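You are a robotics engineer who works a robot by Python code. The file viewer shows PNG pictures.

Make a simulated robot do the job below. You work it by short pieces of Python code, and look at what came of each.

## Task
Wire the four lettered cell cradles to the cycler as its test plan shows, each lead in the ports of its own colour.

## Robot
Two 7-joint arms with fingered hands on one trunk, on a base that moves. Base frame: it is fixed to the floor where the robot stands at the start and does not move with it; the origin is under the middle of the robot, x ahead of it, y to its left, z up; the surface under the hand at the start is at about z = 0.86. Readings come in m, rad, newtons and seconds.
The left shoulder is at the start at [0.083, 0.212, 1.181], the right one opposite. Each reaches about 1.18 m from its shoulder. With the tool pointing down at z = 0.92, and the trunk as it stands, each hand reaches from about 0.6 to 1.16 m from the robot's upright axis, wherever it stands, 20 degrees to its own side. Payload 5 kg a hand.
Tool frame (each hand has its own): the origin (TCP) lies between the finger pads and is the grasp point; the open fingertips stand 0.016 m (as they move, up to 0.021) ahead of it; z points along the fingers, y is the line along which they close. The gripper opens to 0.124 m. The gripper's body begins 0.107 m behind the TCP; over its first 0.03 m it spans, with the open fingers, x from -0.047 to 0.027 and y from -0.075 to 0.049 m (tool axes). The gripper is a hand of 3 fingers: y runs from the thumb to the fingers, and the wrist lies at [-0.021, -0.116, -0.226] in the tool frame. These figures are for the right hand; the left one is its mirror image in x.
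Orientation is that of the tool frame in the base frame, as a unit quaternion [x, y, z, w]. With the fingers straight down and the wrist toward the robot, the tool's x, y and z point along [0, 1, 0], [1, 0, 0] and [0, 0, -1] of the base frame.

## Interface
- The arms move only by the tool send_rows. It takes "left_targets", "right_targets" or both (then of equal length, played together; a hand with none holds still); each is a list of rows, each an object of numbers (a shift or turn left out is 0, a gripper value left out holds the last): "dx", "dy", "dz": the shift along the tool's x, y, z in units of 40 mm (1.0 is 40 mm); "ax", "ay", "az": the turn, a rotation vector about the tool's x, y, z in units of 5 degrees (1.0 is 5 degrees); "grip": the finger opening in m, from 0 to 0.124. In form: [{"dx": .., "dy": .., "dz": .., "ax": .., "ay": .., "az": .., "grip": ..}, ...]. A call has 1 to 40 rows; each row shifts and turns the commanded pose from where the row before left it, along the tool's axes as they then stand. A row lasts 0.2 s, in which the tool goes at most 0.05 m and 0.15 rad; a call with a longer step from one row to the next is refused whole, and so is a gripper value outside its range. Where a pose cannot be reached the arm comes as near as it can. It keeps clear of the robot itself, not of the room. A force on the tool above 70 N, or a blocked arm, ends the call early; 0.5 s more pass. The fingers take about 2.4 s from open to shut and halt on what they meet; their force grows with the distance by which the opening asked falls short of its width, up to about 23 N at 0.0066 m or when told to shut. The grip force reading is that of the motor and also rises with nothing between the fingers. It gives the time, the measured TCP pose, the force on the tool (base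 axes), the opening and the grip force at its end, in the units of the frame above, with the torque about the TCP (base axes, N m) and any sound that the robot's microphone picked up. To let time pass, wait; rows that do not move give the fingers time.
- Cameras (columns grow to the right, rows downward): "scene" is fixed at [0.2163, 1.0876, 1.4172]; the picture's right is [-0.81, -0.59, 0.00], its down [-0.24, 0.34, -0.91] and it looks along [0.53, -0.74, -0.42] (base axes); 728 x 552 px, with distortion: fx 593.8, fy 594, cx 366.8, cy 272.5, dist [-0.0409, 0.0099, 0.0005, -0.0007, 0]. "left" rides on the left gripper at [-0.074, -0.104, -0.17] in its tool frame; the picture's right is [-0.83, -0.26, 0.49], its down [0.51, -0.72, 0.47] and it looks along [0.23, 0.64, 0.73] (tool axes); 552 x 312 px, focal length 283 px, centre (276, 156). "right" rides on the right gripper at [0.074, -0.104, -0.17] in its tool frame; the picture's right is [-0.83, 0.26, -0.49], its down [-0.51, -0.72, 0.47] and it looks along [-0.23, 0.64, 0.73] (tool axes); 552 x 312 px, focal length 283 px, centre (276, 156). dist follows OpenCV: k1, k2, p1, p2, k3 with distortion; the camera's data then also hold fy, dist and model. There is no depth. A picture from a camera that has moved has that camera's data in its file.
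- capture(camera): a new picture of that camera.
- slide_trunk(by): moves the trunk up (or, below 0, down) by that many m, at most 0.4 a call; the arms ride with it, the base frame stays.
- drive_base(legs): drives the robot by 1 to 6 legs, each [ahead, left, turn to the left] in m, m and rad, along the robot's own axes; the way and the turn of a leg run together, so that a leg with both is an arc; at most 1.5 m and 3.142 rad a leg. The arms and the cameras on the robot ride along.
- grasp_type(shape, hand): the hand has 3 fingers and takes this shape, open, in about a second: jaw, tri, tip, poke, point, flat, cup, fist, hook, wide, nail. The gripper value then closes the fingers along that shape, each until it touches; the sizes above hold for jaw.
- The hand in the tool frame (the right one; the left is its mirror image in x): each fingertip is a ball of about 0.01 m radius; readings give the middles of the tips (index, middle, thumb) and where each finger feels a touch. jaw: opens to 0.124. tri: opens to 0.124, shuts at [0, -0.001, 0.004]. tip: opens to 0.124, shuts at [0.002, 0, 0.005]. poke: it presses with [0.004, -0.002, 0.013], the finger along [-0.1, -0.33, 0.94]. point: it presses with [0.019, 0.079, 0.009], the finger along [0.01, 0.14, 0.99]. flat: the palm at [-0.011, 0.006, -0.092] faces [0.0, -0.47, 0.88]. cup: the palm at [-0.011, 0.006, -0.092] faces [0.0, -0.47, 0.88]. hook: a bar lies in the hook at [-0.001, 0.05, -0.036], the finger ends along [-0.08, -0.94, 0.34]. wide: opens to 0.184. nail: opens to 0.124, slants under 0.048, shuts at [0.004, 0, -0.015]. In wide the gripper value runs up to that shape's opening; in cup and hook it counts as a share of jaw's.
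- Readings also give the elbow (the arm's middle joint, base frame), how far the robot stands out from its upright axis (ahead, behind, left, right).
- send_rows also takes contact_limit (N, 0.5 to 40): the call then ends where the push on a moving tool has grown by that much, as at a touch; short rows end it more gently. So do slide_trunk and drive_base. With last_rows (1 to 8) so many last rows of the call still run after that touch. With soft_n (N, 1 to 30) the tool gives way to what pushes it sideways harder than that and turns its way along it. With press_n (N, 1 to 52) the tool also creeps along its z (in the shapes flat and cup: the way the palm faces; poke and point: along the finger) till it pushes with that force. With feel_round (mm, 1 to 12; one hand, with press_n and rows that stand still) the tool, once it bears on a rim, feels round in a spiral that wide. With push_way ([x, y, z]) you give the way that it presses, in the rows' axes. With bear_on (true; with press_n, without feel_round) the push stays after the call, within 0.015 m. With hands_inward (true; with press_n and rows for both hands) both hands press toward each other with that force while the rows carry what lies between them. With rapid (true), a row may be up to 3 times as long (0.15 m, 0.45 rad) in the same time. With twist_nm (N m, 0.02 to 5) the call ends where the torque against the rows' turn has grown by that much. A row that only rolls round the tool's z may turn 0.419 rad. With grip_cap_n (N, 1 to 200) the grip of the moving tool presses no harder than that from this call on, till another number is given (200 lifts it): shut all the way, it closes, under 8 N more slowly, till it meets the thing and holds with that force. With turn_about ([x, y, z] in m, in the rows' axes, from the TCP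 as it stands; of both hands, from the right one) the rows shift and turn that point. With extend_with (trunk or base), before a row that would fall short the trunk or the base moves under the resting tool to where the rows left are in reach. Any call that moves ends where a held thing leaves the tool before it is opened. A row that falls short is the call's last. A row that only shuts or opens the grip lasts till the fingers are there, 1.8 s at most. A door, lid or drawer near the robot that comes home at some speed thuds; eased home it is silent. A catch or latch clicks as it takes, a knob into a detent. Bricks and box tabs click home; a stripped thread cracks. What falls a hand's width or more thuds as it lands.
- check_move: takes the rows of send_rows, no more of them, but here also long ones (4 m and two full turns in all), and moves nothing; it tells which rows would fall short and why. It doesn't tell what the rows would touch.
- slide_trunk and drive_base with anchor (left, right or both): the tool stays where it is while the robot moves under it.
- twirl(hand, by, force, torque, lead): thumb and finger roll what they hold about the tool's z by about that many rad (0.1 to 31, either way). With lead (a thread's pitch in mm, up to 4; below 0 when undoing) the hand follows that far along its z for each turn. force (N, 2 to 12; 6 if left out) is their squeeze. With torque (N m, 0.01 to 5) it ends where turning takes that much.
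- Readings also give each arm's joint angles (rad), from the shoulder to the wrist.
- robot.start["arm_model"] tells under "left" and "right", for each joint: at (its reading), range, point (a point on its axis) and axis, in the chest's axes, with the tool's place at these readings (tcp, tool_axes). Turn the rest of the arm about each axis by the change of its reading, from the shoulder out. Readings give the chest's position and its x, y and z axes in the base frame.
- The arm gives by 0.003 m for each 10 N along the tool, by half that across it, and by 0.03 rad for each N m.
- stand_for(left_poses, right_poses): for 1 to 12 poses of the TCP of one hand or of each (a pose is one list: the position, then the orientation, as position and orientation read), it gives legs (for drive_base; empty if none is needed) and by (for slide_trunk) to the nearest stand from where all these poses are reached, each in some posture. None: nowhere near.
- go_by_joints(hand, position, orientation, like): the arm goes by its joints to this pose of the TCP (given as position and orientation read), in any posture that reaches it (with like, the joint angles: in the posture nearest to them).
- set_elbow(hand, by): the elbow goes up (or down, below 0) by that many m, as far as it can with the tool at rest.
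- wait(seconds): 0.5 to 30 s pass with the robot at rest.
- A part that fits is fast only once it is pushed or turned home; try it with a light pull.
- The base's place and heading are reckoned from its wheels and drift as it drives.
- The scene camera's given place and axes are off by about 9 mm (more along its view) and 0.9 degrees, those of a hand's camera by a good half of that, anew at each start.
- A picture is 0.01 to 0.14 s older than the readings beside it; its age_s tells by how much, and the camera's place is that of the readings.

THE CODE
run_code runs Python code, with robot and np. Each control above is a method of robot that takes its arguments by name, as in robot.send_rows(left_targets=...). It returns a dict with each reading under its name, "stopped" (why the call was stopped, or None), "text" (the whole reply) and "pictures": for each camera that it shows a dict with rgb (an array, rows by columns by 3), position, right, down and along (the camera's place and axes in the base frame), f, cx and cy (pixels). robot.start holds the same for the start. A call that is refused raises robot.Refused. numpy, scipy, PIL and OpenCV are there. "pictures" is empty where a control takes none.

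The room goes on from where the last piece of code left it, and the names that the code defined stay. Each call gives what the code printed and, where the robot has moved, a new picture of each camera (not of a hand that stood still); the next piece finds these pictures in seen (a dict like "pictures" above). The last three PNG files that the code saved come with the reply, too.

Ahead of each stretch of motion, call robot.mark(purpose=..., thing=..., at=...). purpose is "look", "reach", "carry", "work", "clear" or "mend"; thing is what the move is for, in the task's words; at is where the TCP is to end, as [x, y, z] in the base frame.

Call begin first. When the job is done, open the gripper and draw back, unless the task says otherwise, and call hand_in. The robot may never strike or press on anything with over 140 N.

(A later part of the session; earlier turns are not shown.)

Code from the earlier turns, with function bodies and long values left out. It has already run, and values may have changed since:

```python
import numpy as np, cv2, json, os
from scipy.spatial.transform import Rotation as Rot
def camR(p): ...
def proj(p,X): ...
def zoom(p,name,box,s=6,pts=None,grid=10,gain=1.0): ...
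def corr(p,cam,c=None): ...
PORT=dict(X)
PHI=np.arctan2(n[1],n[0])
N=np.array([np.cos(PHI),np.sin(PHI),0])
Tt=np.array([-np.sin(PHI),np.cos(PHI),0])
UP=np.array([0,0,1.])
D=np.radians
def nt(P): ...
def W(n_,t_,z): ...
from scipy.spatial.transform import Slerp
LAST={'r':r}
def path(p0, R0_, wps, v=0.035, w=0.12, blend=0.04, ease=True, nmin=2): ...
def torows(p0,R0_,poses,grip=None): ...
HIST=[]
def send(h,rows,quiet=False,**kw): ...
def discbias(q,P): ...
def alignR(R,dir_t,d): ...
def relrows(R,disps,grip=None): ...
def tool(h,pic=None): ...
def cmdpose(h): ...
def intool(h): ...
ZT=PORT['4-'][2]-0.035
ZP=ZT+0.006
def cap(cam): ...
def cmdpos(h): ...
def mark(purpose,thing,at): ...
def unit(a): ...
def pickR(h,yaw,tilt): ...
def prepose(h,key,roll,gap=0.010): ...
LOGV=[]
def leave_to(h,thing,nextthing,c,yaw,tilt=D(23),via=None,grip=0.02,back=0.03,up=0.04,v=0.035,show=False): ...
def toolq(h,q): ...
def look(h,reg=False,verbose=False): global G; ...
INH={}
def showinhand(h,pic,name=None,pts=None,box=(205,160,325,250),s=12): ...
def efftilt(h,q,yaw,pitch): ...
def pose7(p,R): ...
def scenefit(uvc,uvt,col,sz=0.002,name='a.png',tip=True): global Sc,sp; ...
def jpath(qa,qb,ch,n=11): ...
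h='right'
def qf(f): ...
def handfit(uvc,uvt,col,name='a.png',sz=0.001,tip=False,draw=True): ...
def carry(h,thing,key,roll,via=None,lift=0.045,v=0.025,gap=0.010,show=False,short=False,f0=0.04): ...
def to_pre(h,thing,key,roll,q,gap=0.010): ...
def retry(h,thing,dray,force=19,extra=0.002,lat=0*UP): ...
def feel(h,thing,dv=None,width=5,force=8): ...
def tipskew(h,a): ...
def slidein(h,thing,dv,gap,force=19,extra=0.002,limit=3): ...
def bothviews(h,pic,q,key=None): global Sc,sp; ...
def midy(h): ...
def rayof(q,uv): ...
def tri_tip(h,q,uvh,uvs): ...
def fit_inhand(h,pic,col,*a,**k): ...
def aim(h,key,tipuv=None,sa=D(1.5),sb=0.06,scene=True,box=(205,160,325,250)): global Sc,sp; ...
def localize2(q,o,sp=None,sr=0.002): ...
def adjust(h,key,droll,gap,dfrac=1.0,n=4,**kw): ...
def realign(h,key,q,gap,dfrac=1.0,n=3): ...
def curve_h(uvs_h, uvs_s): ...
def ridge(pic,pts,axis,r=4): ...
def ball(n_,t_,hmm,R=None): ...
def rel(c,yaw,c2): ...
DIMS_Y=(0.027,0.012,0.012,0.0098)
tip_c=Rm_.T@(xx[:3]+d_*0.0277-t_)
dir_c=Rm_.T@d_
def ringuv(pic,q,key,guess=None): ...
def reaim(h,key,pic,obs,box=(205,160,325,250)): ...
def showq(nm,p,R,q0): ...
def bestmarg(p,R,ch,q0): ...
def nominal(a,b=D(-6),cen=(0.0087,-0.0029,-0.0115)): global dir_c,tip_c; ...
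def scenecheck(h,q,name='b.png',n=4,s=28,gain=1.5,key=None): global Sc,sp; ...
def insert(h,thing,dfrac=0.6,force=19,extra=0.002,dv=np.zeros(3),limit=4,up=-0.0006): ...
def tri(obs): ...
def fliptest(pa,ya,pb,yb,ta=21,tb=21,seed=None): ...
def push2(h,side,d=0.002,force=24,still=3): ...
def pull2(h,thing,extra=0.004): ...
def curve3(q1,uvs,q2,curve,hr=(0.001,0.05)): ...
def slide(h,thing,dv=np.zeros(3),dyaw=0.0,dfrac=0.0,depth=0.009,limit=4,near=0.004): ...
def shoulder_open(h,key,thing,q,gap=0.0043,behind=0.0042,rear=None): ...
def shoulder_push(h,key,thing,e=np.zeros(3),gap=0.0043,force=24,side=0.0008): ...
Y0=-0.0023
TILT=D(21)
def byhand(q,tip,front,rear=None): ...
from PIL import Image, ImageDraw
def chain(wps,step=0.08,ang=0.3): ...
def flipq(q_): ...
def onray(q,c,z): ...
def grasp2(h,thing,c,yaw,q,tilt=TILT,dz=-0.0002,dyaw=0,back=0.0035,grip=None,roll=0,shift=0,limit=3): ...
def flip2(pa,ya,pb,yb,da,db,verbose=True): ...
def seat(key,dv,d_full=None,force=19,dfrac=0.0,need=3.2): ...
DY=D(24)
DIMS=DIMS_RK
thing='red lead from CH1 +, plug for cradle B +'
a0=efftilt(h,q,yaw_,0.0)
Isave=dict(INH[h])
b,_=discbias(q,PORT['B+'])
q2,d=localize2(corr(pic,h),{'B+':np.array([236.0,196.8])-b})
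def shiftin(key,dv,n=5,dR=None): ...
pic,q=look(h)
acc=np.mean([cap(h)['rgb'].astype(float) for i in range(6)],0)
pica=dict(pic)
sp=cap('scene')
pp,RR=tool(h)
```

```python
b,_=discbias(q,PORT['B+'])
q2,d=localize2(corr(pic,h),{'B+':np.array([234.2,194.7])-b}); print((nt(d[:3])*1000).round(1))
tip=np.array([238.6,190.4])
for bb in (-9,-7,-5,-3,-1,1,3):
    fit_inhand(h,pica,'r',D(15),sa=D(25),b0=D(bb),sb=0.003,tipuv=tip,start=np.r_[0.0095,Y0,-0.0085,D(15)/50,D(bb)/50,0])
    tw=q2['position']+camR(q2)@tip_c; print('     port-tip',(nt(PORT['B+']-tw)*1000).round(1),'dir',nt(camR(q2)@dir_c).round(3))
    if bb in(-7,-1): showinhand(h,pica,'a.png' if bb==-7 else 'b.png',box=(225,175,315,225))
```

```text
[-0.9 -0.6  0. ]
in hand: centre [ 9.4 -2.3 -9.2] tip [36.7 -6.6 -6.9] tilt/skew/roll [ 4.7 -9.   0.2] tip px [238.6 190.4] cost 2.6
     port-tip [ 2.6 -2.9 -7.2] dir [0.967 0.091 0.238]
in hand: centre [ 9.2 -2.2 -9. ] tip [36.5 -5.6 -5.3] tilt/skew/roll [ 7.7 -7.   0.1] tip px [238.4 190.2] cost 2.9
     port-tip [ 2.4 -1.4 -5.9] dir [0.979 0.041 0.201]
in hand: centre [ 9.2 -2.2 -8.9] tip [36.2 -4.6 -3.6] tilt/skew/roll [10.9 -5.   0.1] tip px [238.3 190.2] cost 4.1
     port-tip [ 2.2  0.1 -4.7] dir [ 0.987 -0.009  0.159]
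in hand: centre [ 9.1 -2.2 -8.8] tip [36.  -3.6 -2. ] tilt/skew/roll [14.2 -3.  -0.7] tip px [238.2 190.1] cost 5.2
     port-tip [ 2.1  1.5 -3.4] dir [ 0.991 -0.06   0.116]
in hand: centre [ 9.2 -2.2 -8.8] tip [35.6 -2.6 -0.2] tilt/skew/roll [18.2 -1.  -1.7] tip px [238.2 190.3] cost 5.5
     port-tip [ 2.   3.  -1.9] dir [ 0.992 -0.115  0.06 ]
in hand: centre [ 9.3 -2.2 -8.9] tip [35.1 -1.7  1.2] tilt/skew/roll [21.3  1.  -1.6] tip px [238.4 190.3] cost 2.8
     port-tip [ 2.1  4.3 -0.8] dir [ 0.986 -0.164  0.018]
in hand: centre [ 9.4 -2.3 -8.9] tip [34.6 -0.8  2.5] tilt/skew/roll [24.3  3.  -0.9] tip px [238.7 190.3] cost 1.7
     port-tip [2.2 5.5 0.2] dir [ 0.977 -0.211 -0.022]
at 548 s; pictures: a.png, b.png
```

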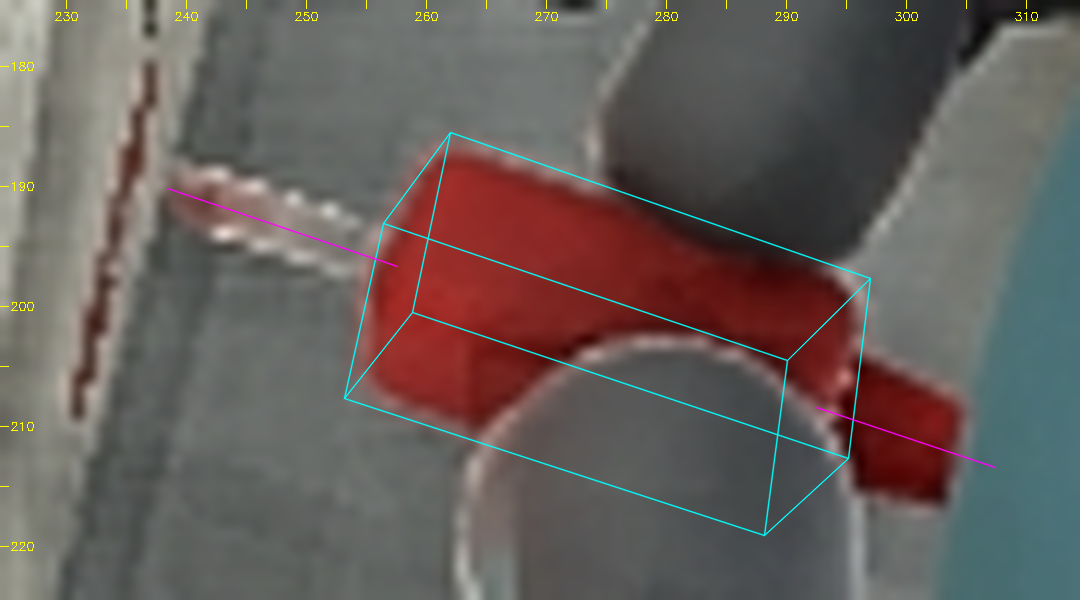

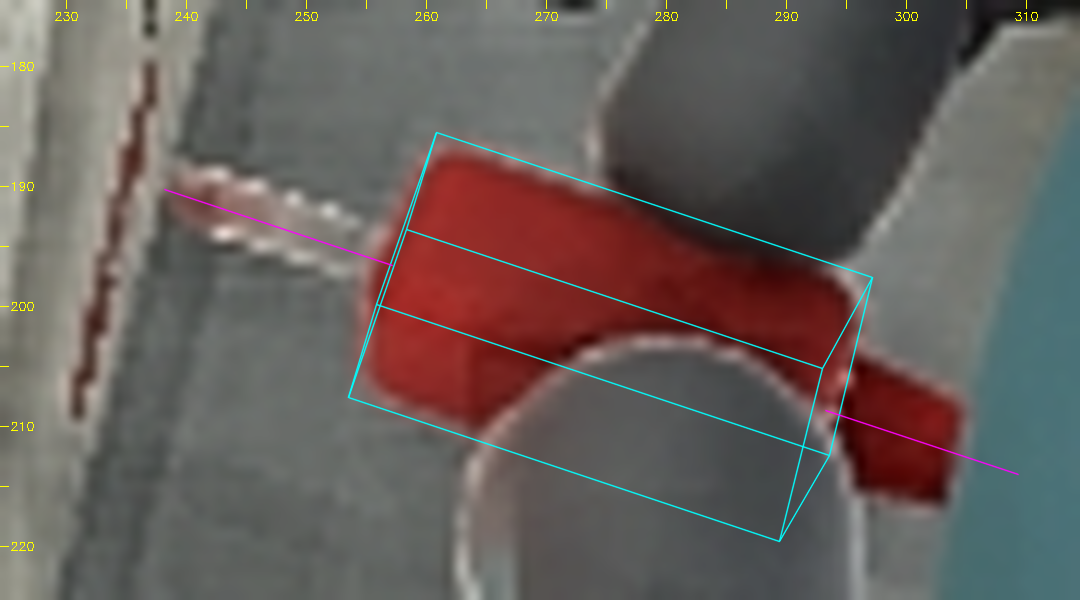

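```python
from scipy import ndimage as ndi
from scipy.special import erf
print(len(LOGV),[type(x) for x in LOGV[-1]])
def getpic(e):
    for x in e:
        if isinstance(x,dict) and 'rgb' in x: return x
for i in range(len(LOGV)-24,len(LOGV)):
    p_=getpic(LOGV[i]); print(i,None if p_ is None else nt(p_['position']).round(3),end=' | ')
```

```text
158 [<class 'str'>, <class 'dict'>, <class 'dict'>]
134 [0.979 0.309 1.047] | 135 [0.987 0.311 1.046] | 136 [0.805 0.198 1.075] | 137 [0.808 0.178 1.046] | 138 [0.912 0.371 1.05 ] | 139 [0.949 0.375 1.021] | 140 [0.961 0.376 1.023] | 141 [0.968 0.376 1.023] | 142 [0.927 0.299 1.079] | 143 [0.918 0.267 1.041] | 144 [0.929 0.312 1.143] | 145 [0.969 0.313 1.137] | 146 [0.978 0.312 1.136] | 147 [0.978 0.312 1.136] | 148 [0.982 0.313 1.137] | 149 [0.986 0.314 1.134] | 150 [0.868 0.157 1.078] | 151 [0.869 0.135 1.041] | 152 [0.925 0.534 1.055] | 153 [0.964 0.533 1.034] | 154 [0.974 0.534 1.034] | 155 [0.974 0.534 1.034] | 156 [0.973 0.534 1.033] | 157 [0.973 0.534 1.033] | def plugres(pic,q,col,c,Rp,dims,prep):
    G,m,wt=prep
    d=np.min([sdfhull(proj(q,h),G) for h in hullpts(c,Rp,dims)],0)
    return (np.clip(0.5-d/1.6,0,1)-m)*wt

at 548 s; pictures: none, as the robot has not moved
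```

```python
cases={137:((238.6,188.8),(296,206.5)),139:((238.7,190.7),(296,207.3)),151:((236.7,196.2),(295.5,205.9)),153:((235.3,195.0),(294,206.6)),154:((235.8,196.0),(294.5,206.4)),157:((238.6,190.4),(294.5,209.4))}
ims=[]; S=14
for i,(t_,r_) in cases.items():
    p_=getpic(LOGV[i])['rgb'] if i!=157 else pica['rgb']
    t_=np.array(t_); r_=np.array(r_); ex=(r_-t_)/np.linalg.norm(r_-t_); ey=np.array([-ex[1],ex[0]])
    X,Y=np.meshgrid(np.arange(12,64,1/S),np.arange(-14,14,1/S))
    U=(t_[0]+X*ex[0]+Y*ey[0]).astype(np.float32); V=(t_[1]+X*ex[1]+Y*ey[1]).astype(np.float32)
    o=cv2.remap(np.clip(p_*2.0,0,255).astype(np.uint8),U,V,cv2.INTER_CUBIC); cv2.putText(o,str(i),(5,25),0,0.9,(0,255,255),2); ims.append(o)
    c_=cv2.remap(p_.astype(np.float32),U,V,cv2.INTER_CUBIC); m=(c_[...,0]-c_[...,1])/(c_[...,0]+c_[...,1]+20)
    prof=[]
    for y in (-8.5,-7,-5.5,-4,4,5.5,7,8.5):
        row=m[int((y+14)*S)]; k=np.argmax(row>0.27); prof.append(round(12+k/S,2))
    print(i,prof,'len',np.linalg.norm(r_-t_).round(1))
Image.fromarray(np.vstack([np.hstack(ims[0:2]),np.hstack(ims[2:4]),np.hstack(ims[4:6])])).save('a.png')
```

```text
137 [np.float64(21.43), np.float64(20.93), np.float64(20.86), np.float64(20.57), np.float64(20.5), np.float64(20.57), np.float64(20.71), np.float64(20.93)] len 60.1
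139 [np.float64(21.0), np.float64(20.64), np.float64(20.43), np.float64(20.43), np.float64(20.43), np.float64(20.57), np.float64(20.86), np.float64(21.14)] len 59.7
151 [np.float64(21.64), np.float64(21.14), np.float64(21.07), np.float64(21.0), np.float64(20.86), np.float64(20.71), np.float64(20.86), np.float64(21.14)] len 59.6
153 [np.float64(21.36), np.float64(20.79), np.float64(20.93), np.float64(20.86), np.float64(20.93), np.float64(21.07), np.float64(21.07), np.float64(21.29)] len 59.8
154 [np.float64(20.79), np.float64(20.36), np.float64(20.29), np.float64(20.29), np.float64(20.07), np.float64(20.29), np.float64(20.36), np.float64(20.64)] len 59.6
157 [np.float64(19.86), np.float64(19.57), np.float64(19.36), np.float64(19.21), np.float64(19.21), np.float64(19.64), np.float64(20.07), np.float64(20.57)] len 59.0
at 548 s; pictures: a.png
```

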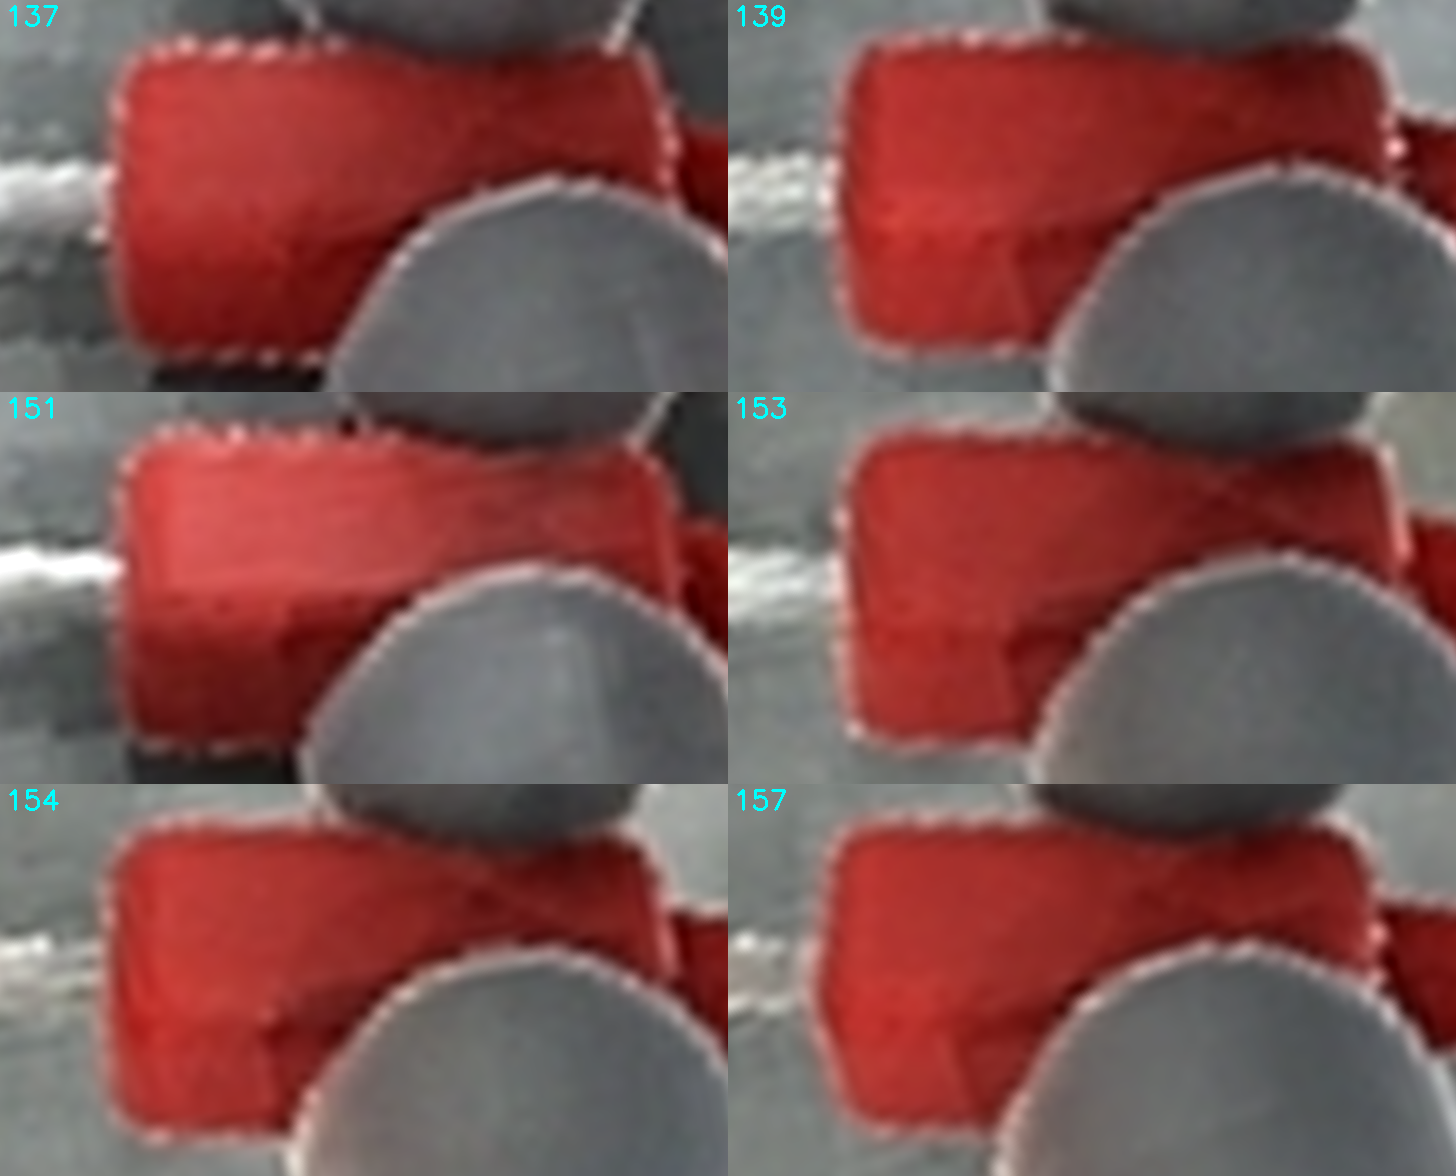

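```python
fit_inhand(h,pica,'r',D(24),sa=D(25),b0=D(3.0),sb=0.003,tipuv=tip,start=np.r_[0.0095,Y0,-0.0085,D(24)/50,D(3)/50,0])
pp,RR=toolq(h,q2); tip_t,dir_t=intool(h)
R1=alignR(RR,dir_t,N); R1=Rot.from_rotvec(0.85*Rot.from_matrix(R1@RR.T).as_rotvec()).as_matrix()@RR
t0=pp+RR@tip_t; t1=PORT['B+']-0.006*N; S_=Slerp([0,1],Rot.from_matrix([RR,R1]))
ps=[(t0+(t1-t0)*fp-0.001*bump*N-S_(fr).as_matrix()@tip_t,S_(fr).as_matrix()) for fp,fr,bump in [(0.2,0.1,1.5),(0.45,0.35,1.5),(0.7,0.65,1),(0.9,0.9,0.3),(1,1,0)]]
rows=torows(pp,RR,ps); tx=robot.check_move(right_targets=rows)['text']; print(tx); assert tx.startswith('every')
mark('mend',thing,ps[-1][0]+0.02*N)
r=send(h,rows+[{}])
pic,q=look(h)
acc=np.mean([cap(h)['rgb'].astype(float) for i in range(6)],0); pica=dict(pic); pica['rgb']=acc.astype(np.uint8)
zoom(pica,'a.png',(205,160,325,250),12,gain=1.7,grid=5,pts=proj(q,PORT['B+'][None]))
```

```text
in hand: centre [ 9.4 -2.3 -8.9] tip [34.6 -0.8  2.5] tilt/skew/roll [24.3  3.  -0.9] tip px [238.7 190.3] cost 1.7
every row is in reach
right fingertips at the last pose, as now bent (base frame): [[0.802, 0.61, 0.904], [0.756, 0.625, 0.943], [0.792, 0.636, 0.897]]
t 549.3 stop: None | ntz [0.9432 0.3826 0.8856] F ntz [-0.1  0.1  0.3] M [0.0, 0.03, -0.01] w 0.0059 gf 22.9
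   q [2.431, 0.04, -2.265, 1.578, -1.822, 1.742, -0.134] elbow [0.67 0.21 1.3 ] tips [[0.0064, 0.0119, -0.0139], [-0.013, -0.0028, -0.0711], [0.0051, -0.0166, -0.0164]]
   > right_touch: [[0.0037, 0.0052, -0.011], -, [0.0032, -0.008, -0.0121]]
   > right joints allow a turn about the tool's z of: [3.491, -2.618]
ports ['B+', 'BT'] cam corr ntz [-0.8 -0.4  0.1] rot [-1.  -0.   0.1] rms 0.14
at 549 s; pictures: scene, right, a.png
```

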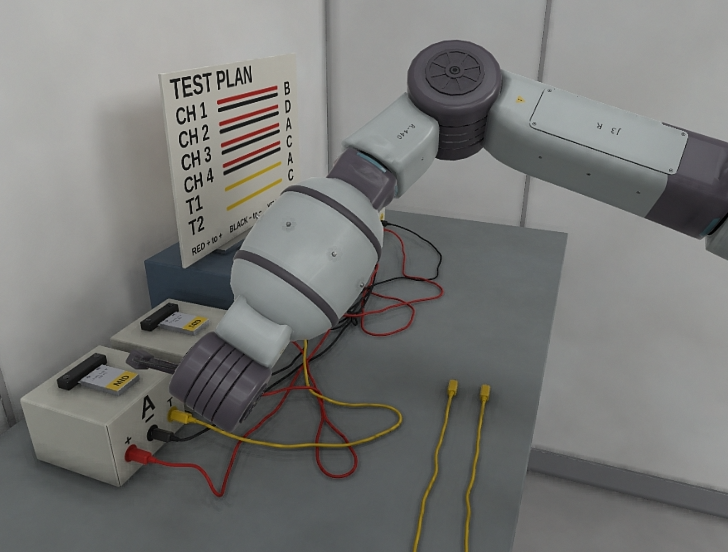

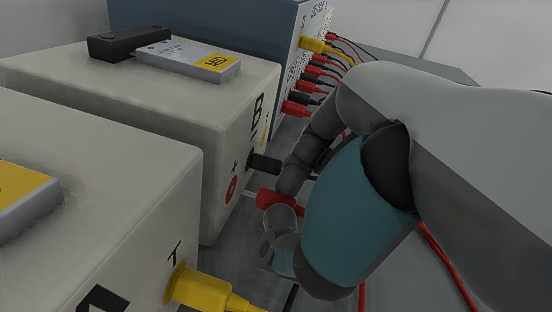

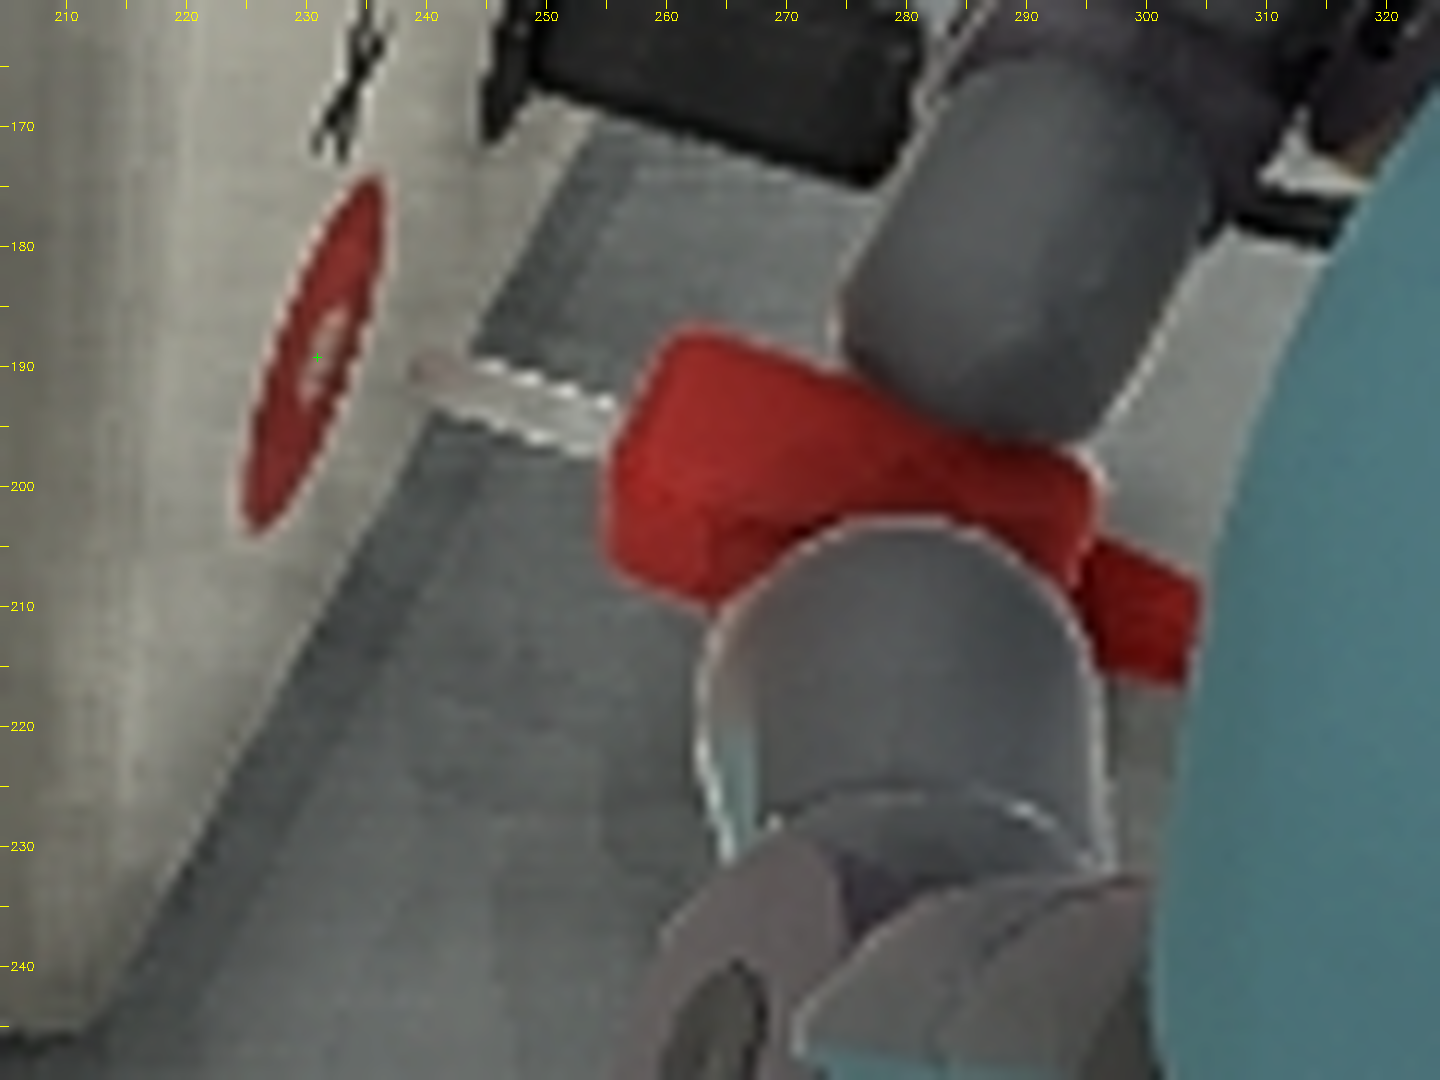

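```python
fit_inhand(h,pica,'r',D(24),sa=D(25),b0=D(2.6),sb=0.003,tipuv=tip,start=INH[h]['x'])
tw=q['position']+camR(q)@tip_c; e=PORT['B+']-tw; LAST['aim']=('B+',e,toolq(h,q)); print((nt(e)*1000).round(1),nt(camR(q)@dir_c).round(3))
ok=seat('B+',0.0002*Tt+0.0002*UP); print(ok)
pic,q=look(h)
zoom(pic,'a.png',(205,160,325,250),12,gain=1.6,grid=5,pts=proj(q,np.array([PORT['B+'],PORT['B+']-0.027*N])))
```

```text
in hand: centre [ 9.4 -2.3 -8.9] tip [34.8 -1.   2.2] tilt/skew/roll [23.7  2.6 -1.3] tip px [238.6 190.3] cost 2.5
[ 5.9 -0.6 -1.9] [ 1.    -0.022  0.005]
slide in: stopped tip past port mm: reading [ 4.1 -0.6  0.2] cmd [ 4.9  0.6 -0.3] F [3.3 0.3 0.7] [] [[0.0028, 0.005, -0.0104], None, [0.0034, -0.0084, -0.0126]]
ports ['BT'] cam corr ntz [ 0.5 -1.4  0.1] rot [-0.7 -0.1  0. ] rms 0.04
push: F [-14.9  -1.9   2.8] last [-16.6  -1.7   2.2] moved mm [12.   0.2 -1.4] w 0.0069 gf 23.4 None ['heard: snap'] touch [[0.0022, 0.0059, -0.0089], None, [-0.0001, -0.0065, -0.012]]
pull: F [ 8.1 -0.4  1.7] last [5.8 0.2 1.7] moved mm [-2.8 -0.6 -0. ] w 0.0064 []
True
ports [] cam corr ntz [0. 0. 0.] rot [0. 0. 0.] rms None
at 554 s; pictures: scene, right, b.png, a.png
```

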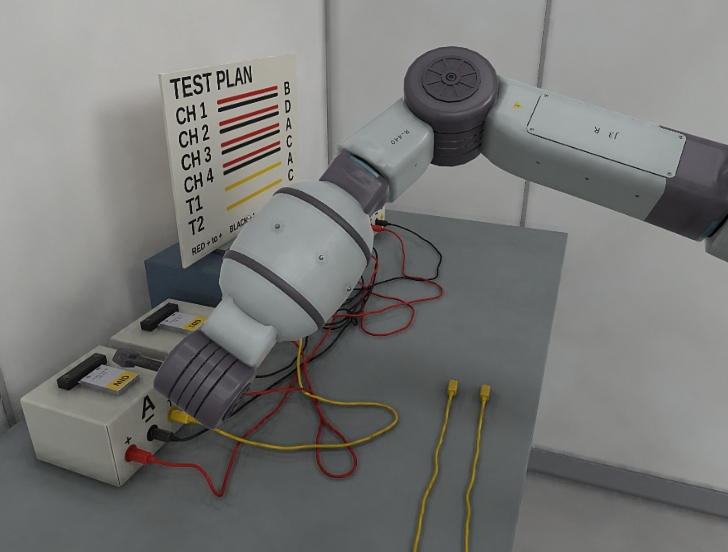

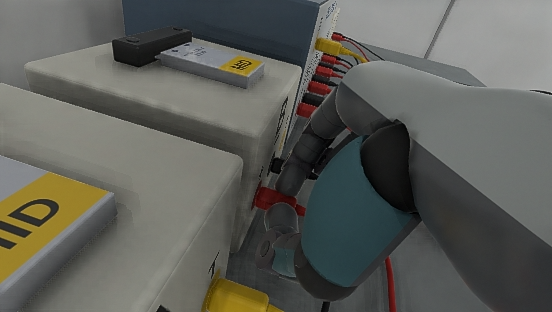

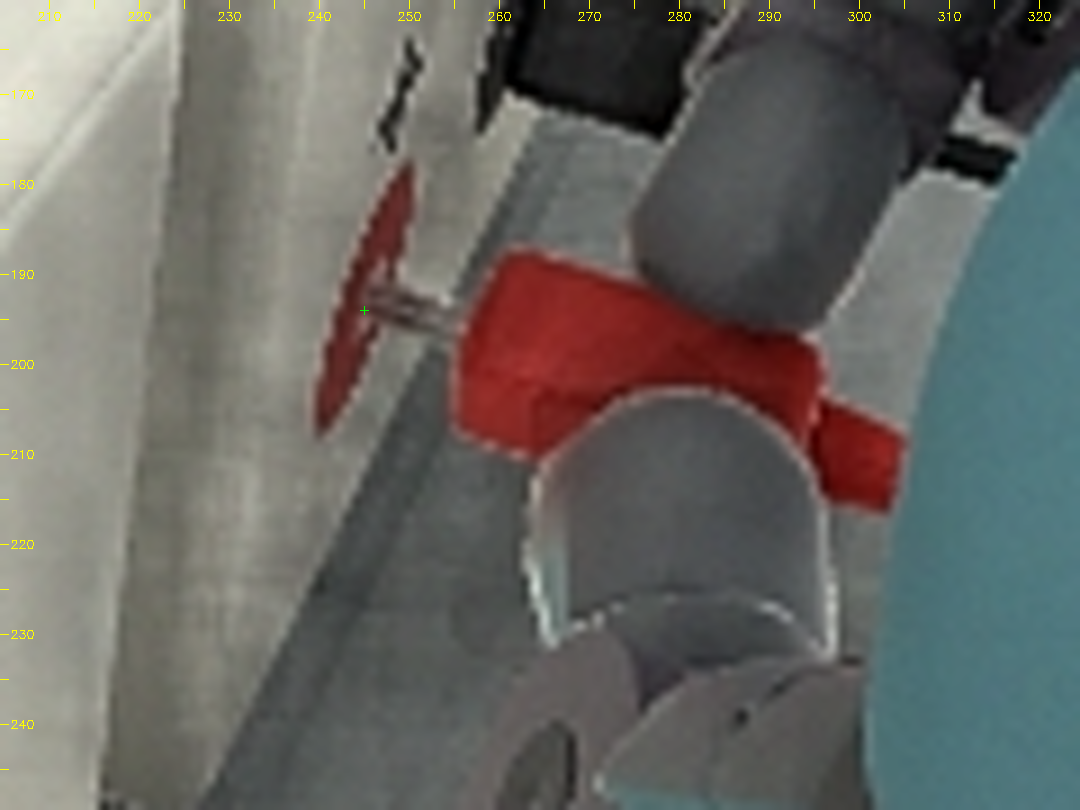

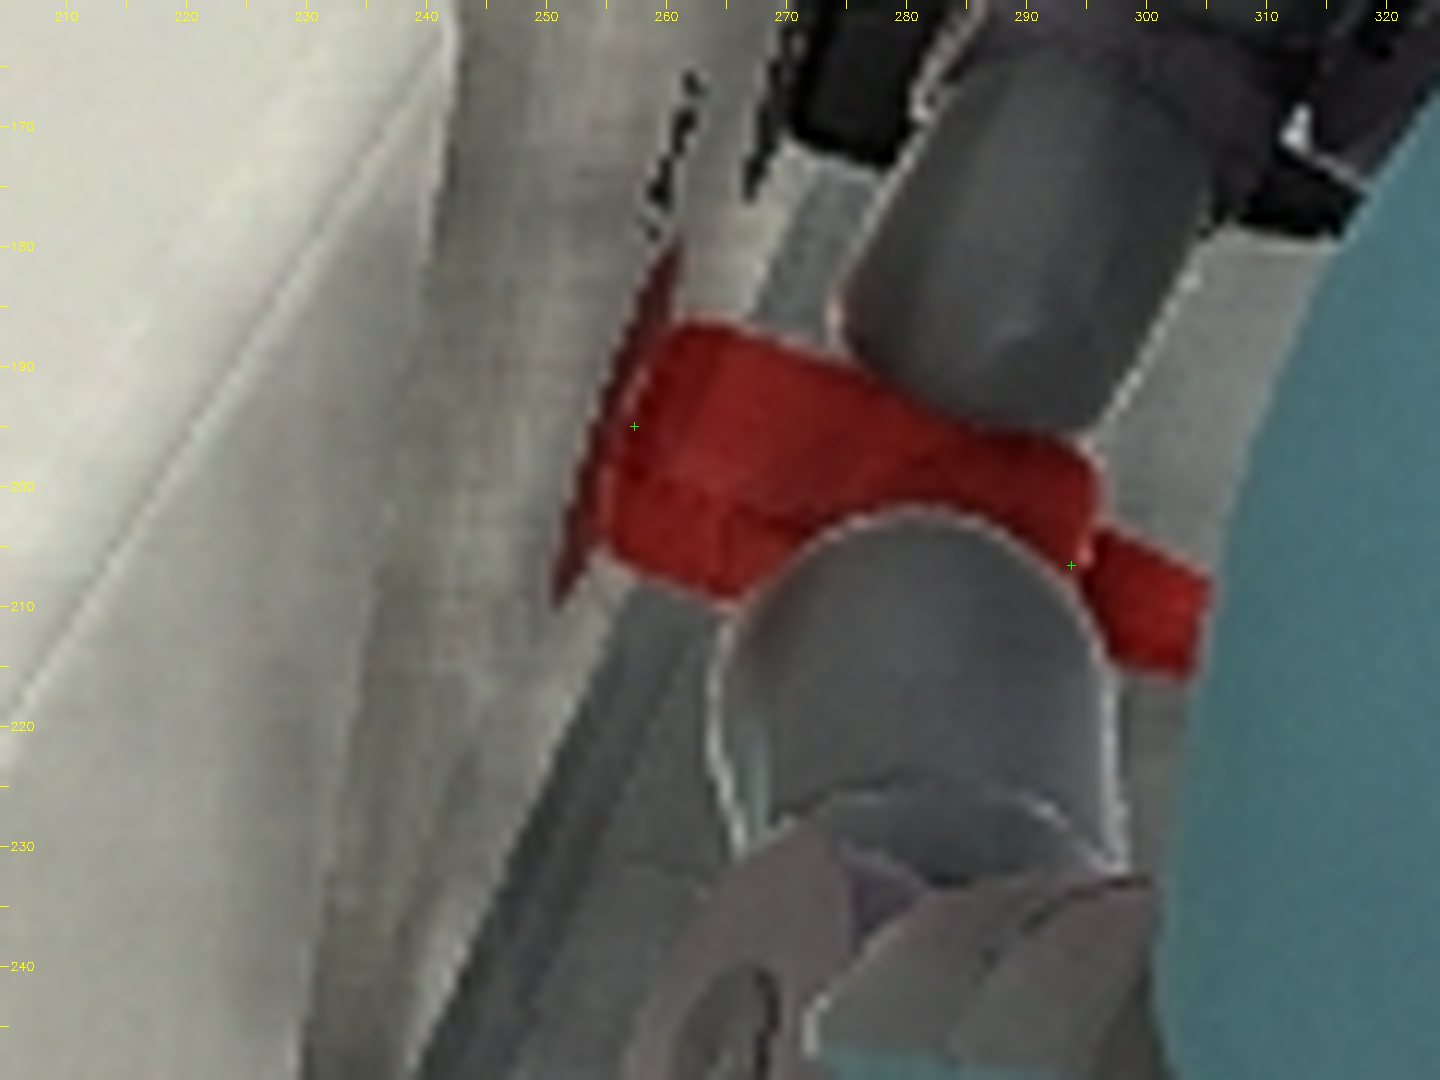

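```python
DIMS=DIMS_Y
sp=cap('scene'); Sc=corr(sp,'scene')
ya=scenefit((452.8,386.5),(453.7,379),'y',name='c.png',tip=False); yb=scenefit((485.5,391.5),(486.5,384),'y',name='b.png',tip=False)
print(rel(yb[0],yb[1],ya[0]))
c=onray(Sc,yb[0],ZP); yaw=PHI+D(-86)
prev=thing; thing='yellow lead for cradle C, plug for T2'
p0,R0_=cmdpose(h); Rg=pickR(h,yaw+DY,TILT); Rm=Slerp([0,1],Rot.from_matrix([R0_,Rg]))
r=leave_to(h,prev,thing,c,yaw+DY,tilt=TILT,via=[(W(0.80,0.36,0.96),Rm(0.35).as_matrix())],grip=0.02,back=0.025,up=0.035)
pic,q=look(h)
uv=proj(q,np.array([c,c+0.0235*unit(yaw)])); print(uv.round(1))
out=handfit(uv[0],uv[1],'y')
```

```text
plug ntz [0.6409 0.224  0.8672] h mm 5.9 yaw/pitch/roll [-85.3   7.3  -7.8] tip h 9.4 cost 1.8
plug ntz [0.5911 0.2192 0.8671] h mm 5.8 yaw/pitch/roll [-84.9   8.   -6.9] tip h 9.7 cost 1.8
along -0 left 50
t 559.1 stop: None | ntz [0.5769 0.2412 0.8909] F ntz [ 0.3  0.  -0.3] M [0.01, 0.02, 0.0] w 0.0211 gf 0.1
   q [2.503, 0.538, -2.204, 2.239, -1.11, 1.634, 1.155] elbow [ 0.58 -0.01  1.32] tips [[0.0047, 0.0211, -0.014], [-0.0125, -0.0047, -0.0563], [0.0033, -0.021, -0.0161]]
   > right joints allow a turn about the tool's z of: [1.92, -1.396]
ports [] cam corr ntz [0. 0. 0.] rot [0. 0. 0.] rms None
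[[244.2 219. ]
 [220.9 203.3]]
plug ntz [0.5934 0.2175 0.8692] h mm 7.9 yaw/pitch/roll [-85.6  -2.9   2.2] tip h 6.5 cost 6.2
at 559 s; pictures: scene, right, c.png, b.png, a.png
```

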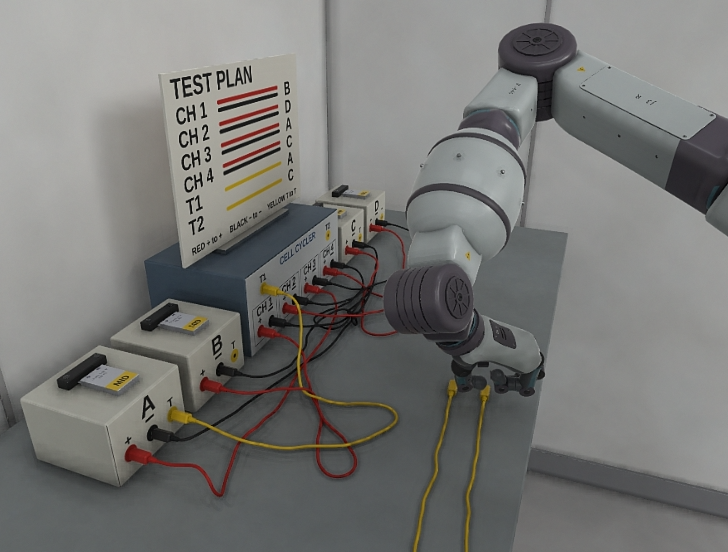

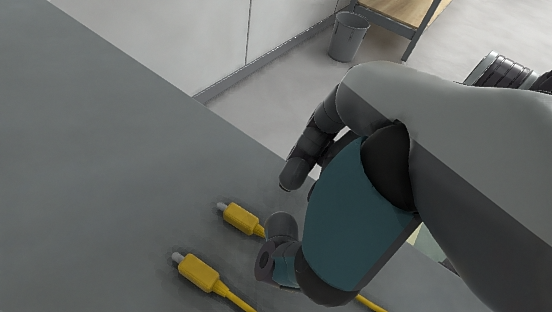

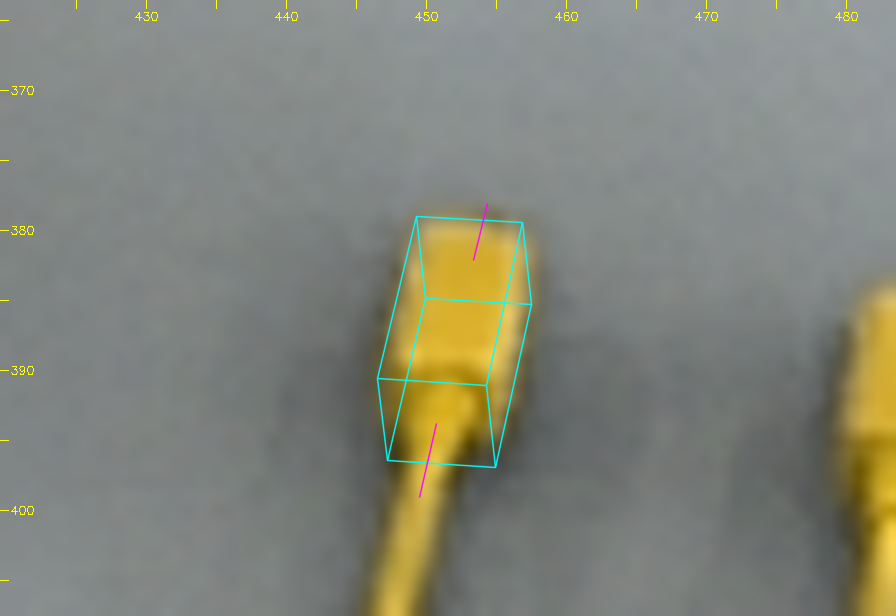

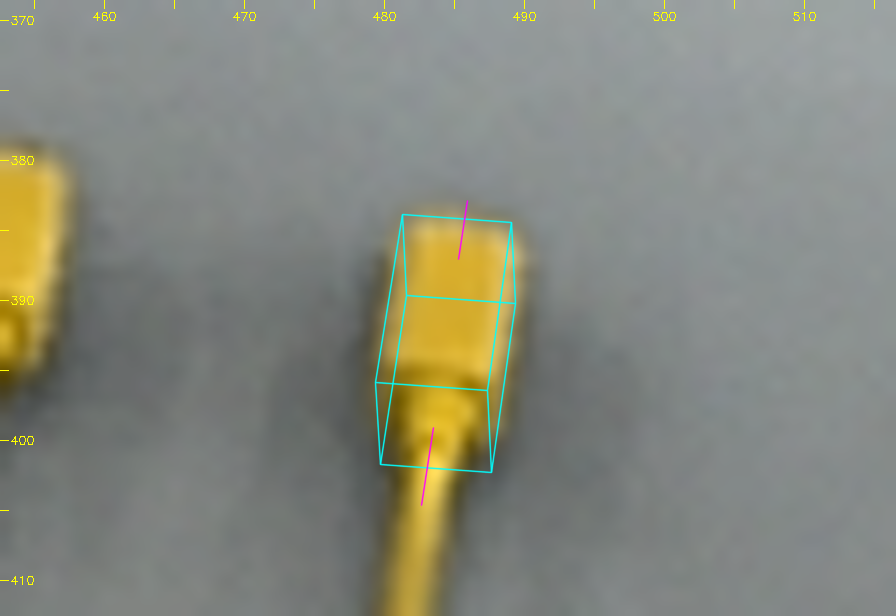

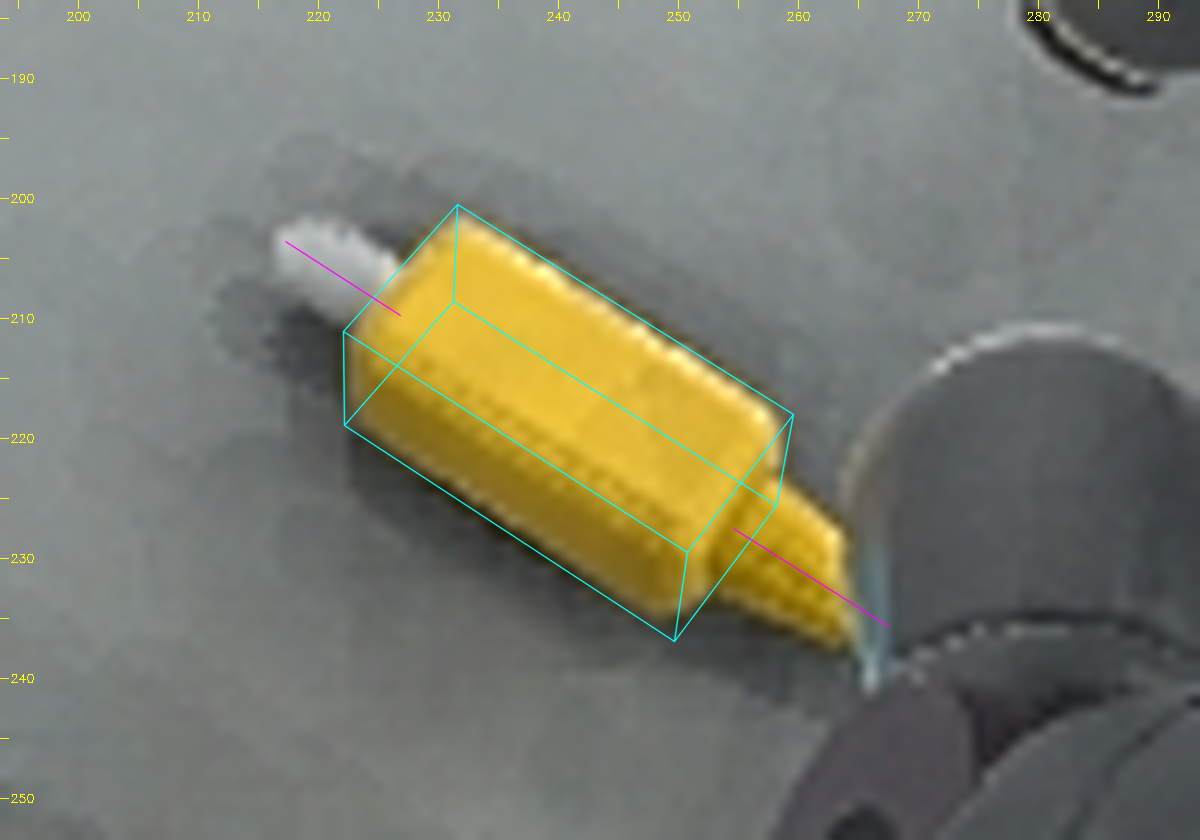

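```python
c=onray(q,out[0],ZT+0.0068); yaw=PHI+D(-85)
ok=grasp2(h,thing,c,yaw,q,dyaw=DY,roll=D(3),shift=0.0012,back=0.003)
pic,q=look(h)
zoom(pic,'a.png',(190,160,325,290),9,gain=1.6,grid=5)
```

```text
descent: None err mm [-1.5  0.1  2.2] F [ 0.1 -0.2  0.3] touch [[-0.003, 0.0234, -0.0069], None, None] elbow [ 0.58 -0.02  1.3 ]
eased up
closed: w 0.0073 gf 14.9 F [ 0.1  0.2 -0.1] touch [[0.0035, 0.0061, -0.0113], None, [-0.0001, -0.0068, -0.0143]] tips [[0.0055, 0.0132, -0.0131], [-0.0122, -0.0035, -0.0672], [0.0033, -0.0145, -0.0169]]
ports [] cam corr ntz [0. 0. 0.] rot [0. 0. 0.] rms None
at 563 s; pictures: scene, right, a.png
```

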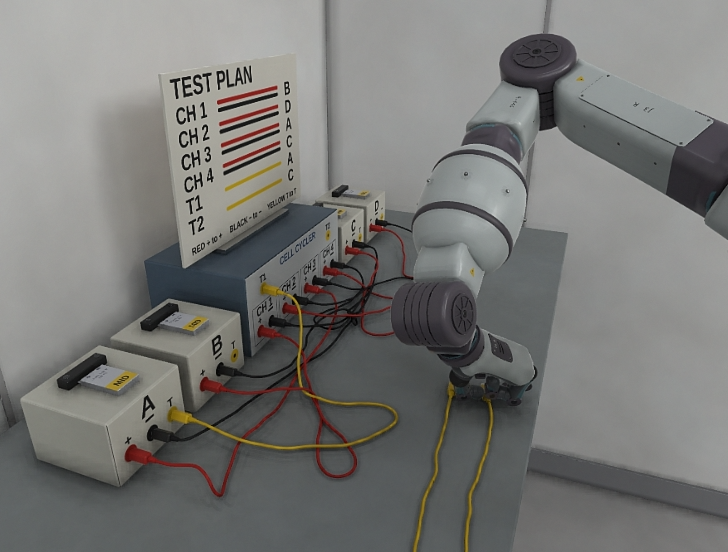

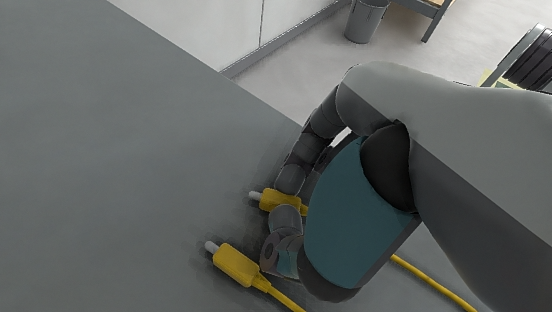

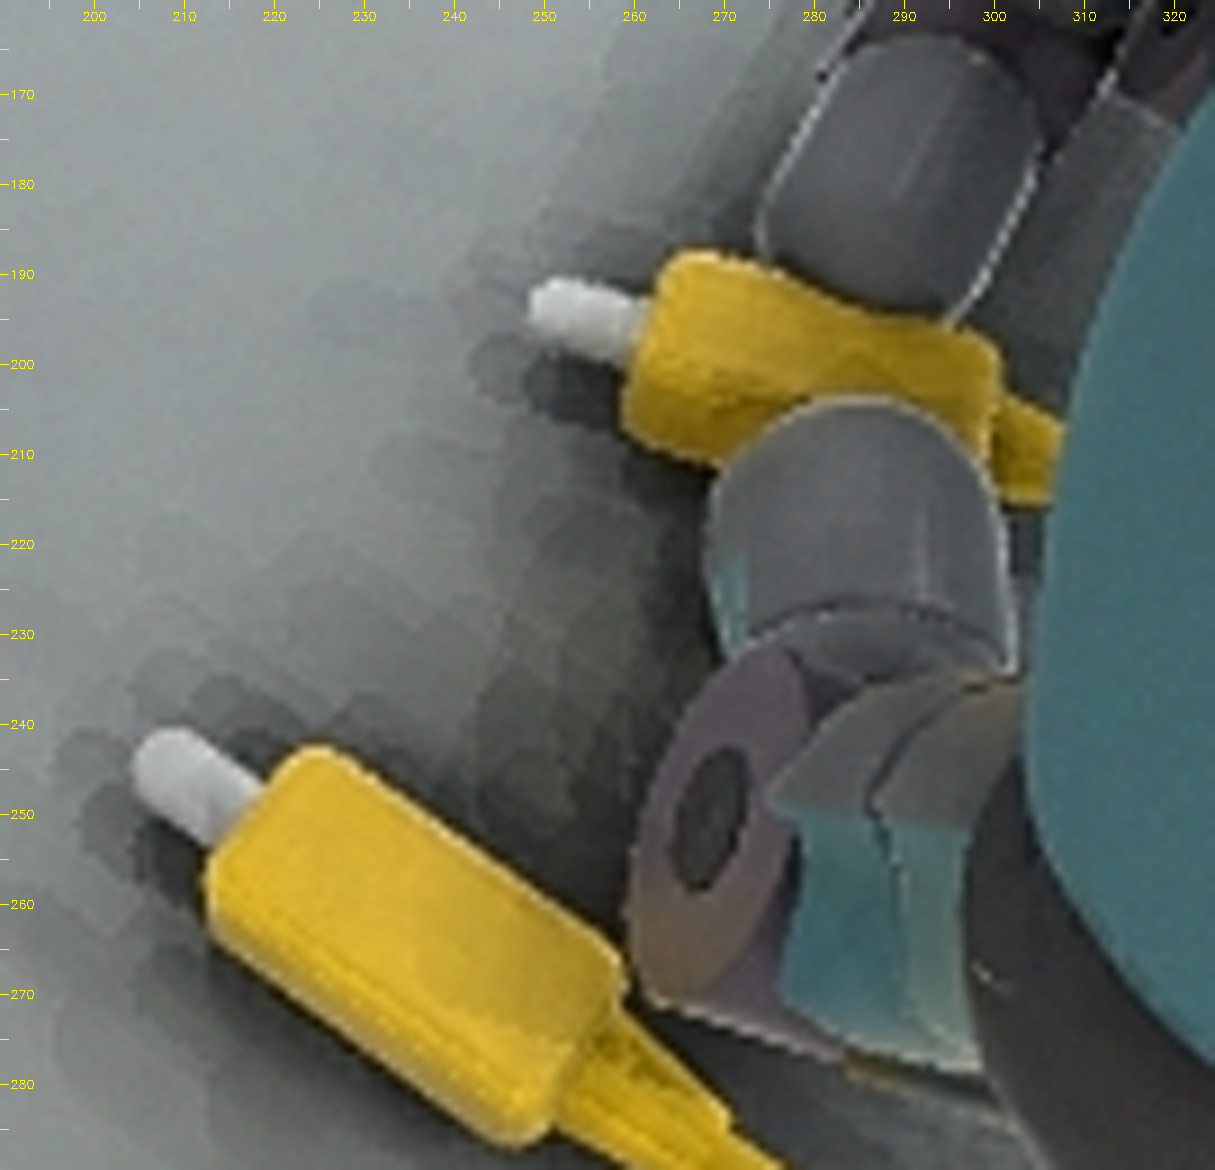

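```python
tip=np.array([248.1,193.0])
c_,yaw_=byhand(q,tip,(261.0,196.8),(299.3,208.4))
a0=efftilt(h,q,yaw_,0.0); _,R_=toolq(h,q); b_=np.arcsin(unit(yaw_)@R_[:,1]); print('tilt',np.degrees(a0),'skew',np.degrees(b_),'finger skew',np.degrees(tipskew(h,a0)))
fit_inhand(h,pic,'y',a0,sa=D(1.5),b0=b_,sb=0.06,tipuv=tip,start=np.array([0.007,Y0,-0.011,a0/50,b_/50,0]))
pre,Ri=prepose(h,'T2',D(-4),0.009); p0,R0_=cmdpose(h); Rm=Slerp([0,1],Rot.from_matrix([R0_,Ri]))
ps=path(p0,R0_,[(p0+0.07*UP,Rm(0.05).as_matrix()),(W(0.74,0.16,0.965),Rm(0.4).as_matrix()),(W(0.83,-0.03,0.97),Rm(0.85).as_matrix()),(pre-0.035*N+0.006*UP,Ri)],v=0.028,w=0.13,blend=0.04)
rows=torows(p0,R0_,ps); tx=robot.check_move(right_targets=rows)['text']; print(len(rows),tx); assert tx.startswith('every')
mark('carry',thing,pre+0.019*N)
r=send(h,rows,grip_cap_n=200)
pic,q=look(h)
fit_inhand(h,pic,'y',a0,sa=D(2),b0=b_,sb=0.06,start=INH[h]['x'])
showinhand(h,pic,'a.png',box=(205,160,325,250))
print('finger skew',np.degrees(tipskew(h,a0)).round(1))
scenecheck(h,q)
```

```text
centre [0.5895 0.2168 0.8673] heading -67.2 pin mm 9.7
tilt 21.747162604282494 skew -0.8168998770296181 finger skew -7.102337206159776
in hand: centre [  7.3  -2.3 -12. ] tip [28.9 -2.6 -3.2] tilt/skew/roll [22.1 -0.6  3.7] tip px [248. 193.] cost 4.8
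22 every row is in reach
right fingertips at the last pose, as now bent (base frame): [[0.895, 0.159, 0.978], [0.853, 0.168, 1.02], [0.883, 0.185, 0.978]]
t 568.2 stop: None | ntz [ 0.9112 -0.0717  0.9618] F ntz [ 0.  -0.2 -0.7] M [0.02, 0.01, -0.01] w 0.0057 gf 22.4
   q [2.512, 1.026, -2.124, 1.801, -2.206, 1.531, -0.707] elbow [ 0.43 -0.17  1.26] tips [[0.006, 0.0114, -0.0141], [-0.0127, -0.0025, -0.0705], [0.0029, -0.0156, -0.0168]]
   > right_touch: [[0.005, 0.0063, -0.0139], -, [0.0014, -0.0071, -0.0151]]
   > right joints allow a turn about the tool's z of: [4.189, -1.745]
ports ['T2', 'CT'] cam corr ntz [0.6 0.3 0. ] rot [-1.  -0.3  0.5] rms 0.1
in hand: centre [  7.9  -2.3 -11.6] tip [29.5 -2.2 -3. ] tilt/skew/roll [21.8  0.3  0.9] tip px [247.3 192.4] cost 3.4
finger skew -8.2
px per mm: up [ 0.   -0.46] left [-0.18  0.16]
at 568 s; pictures: scene, right, a.png, b.png
```

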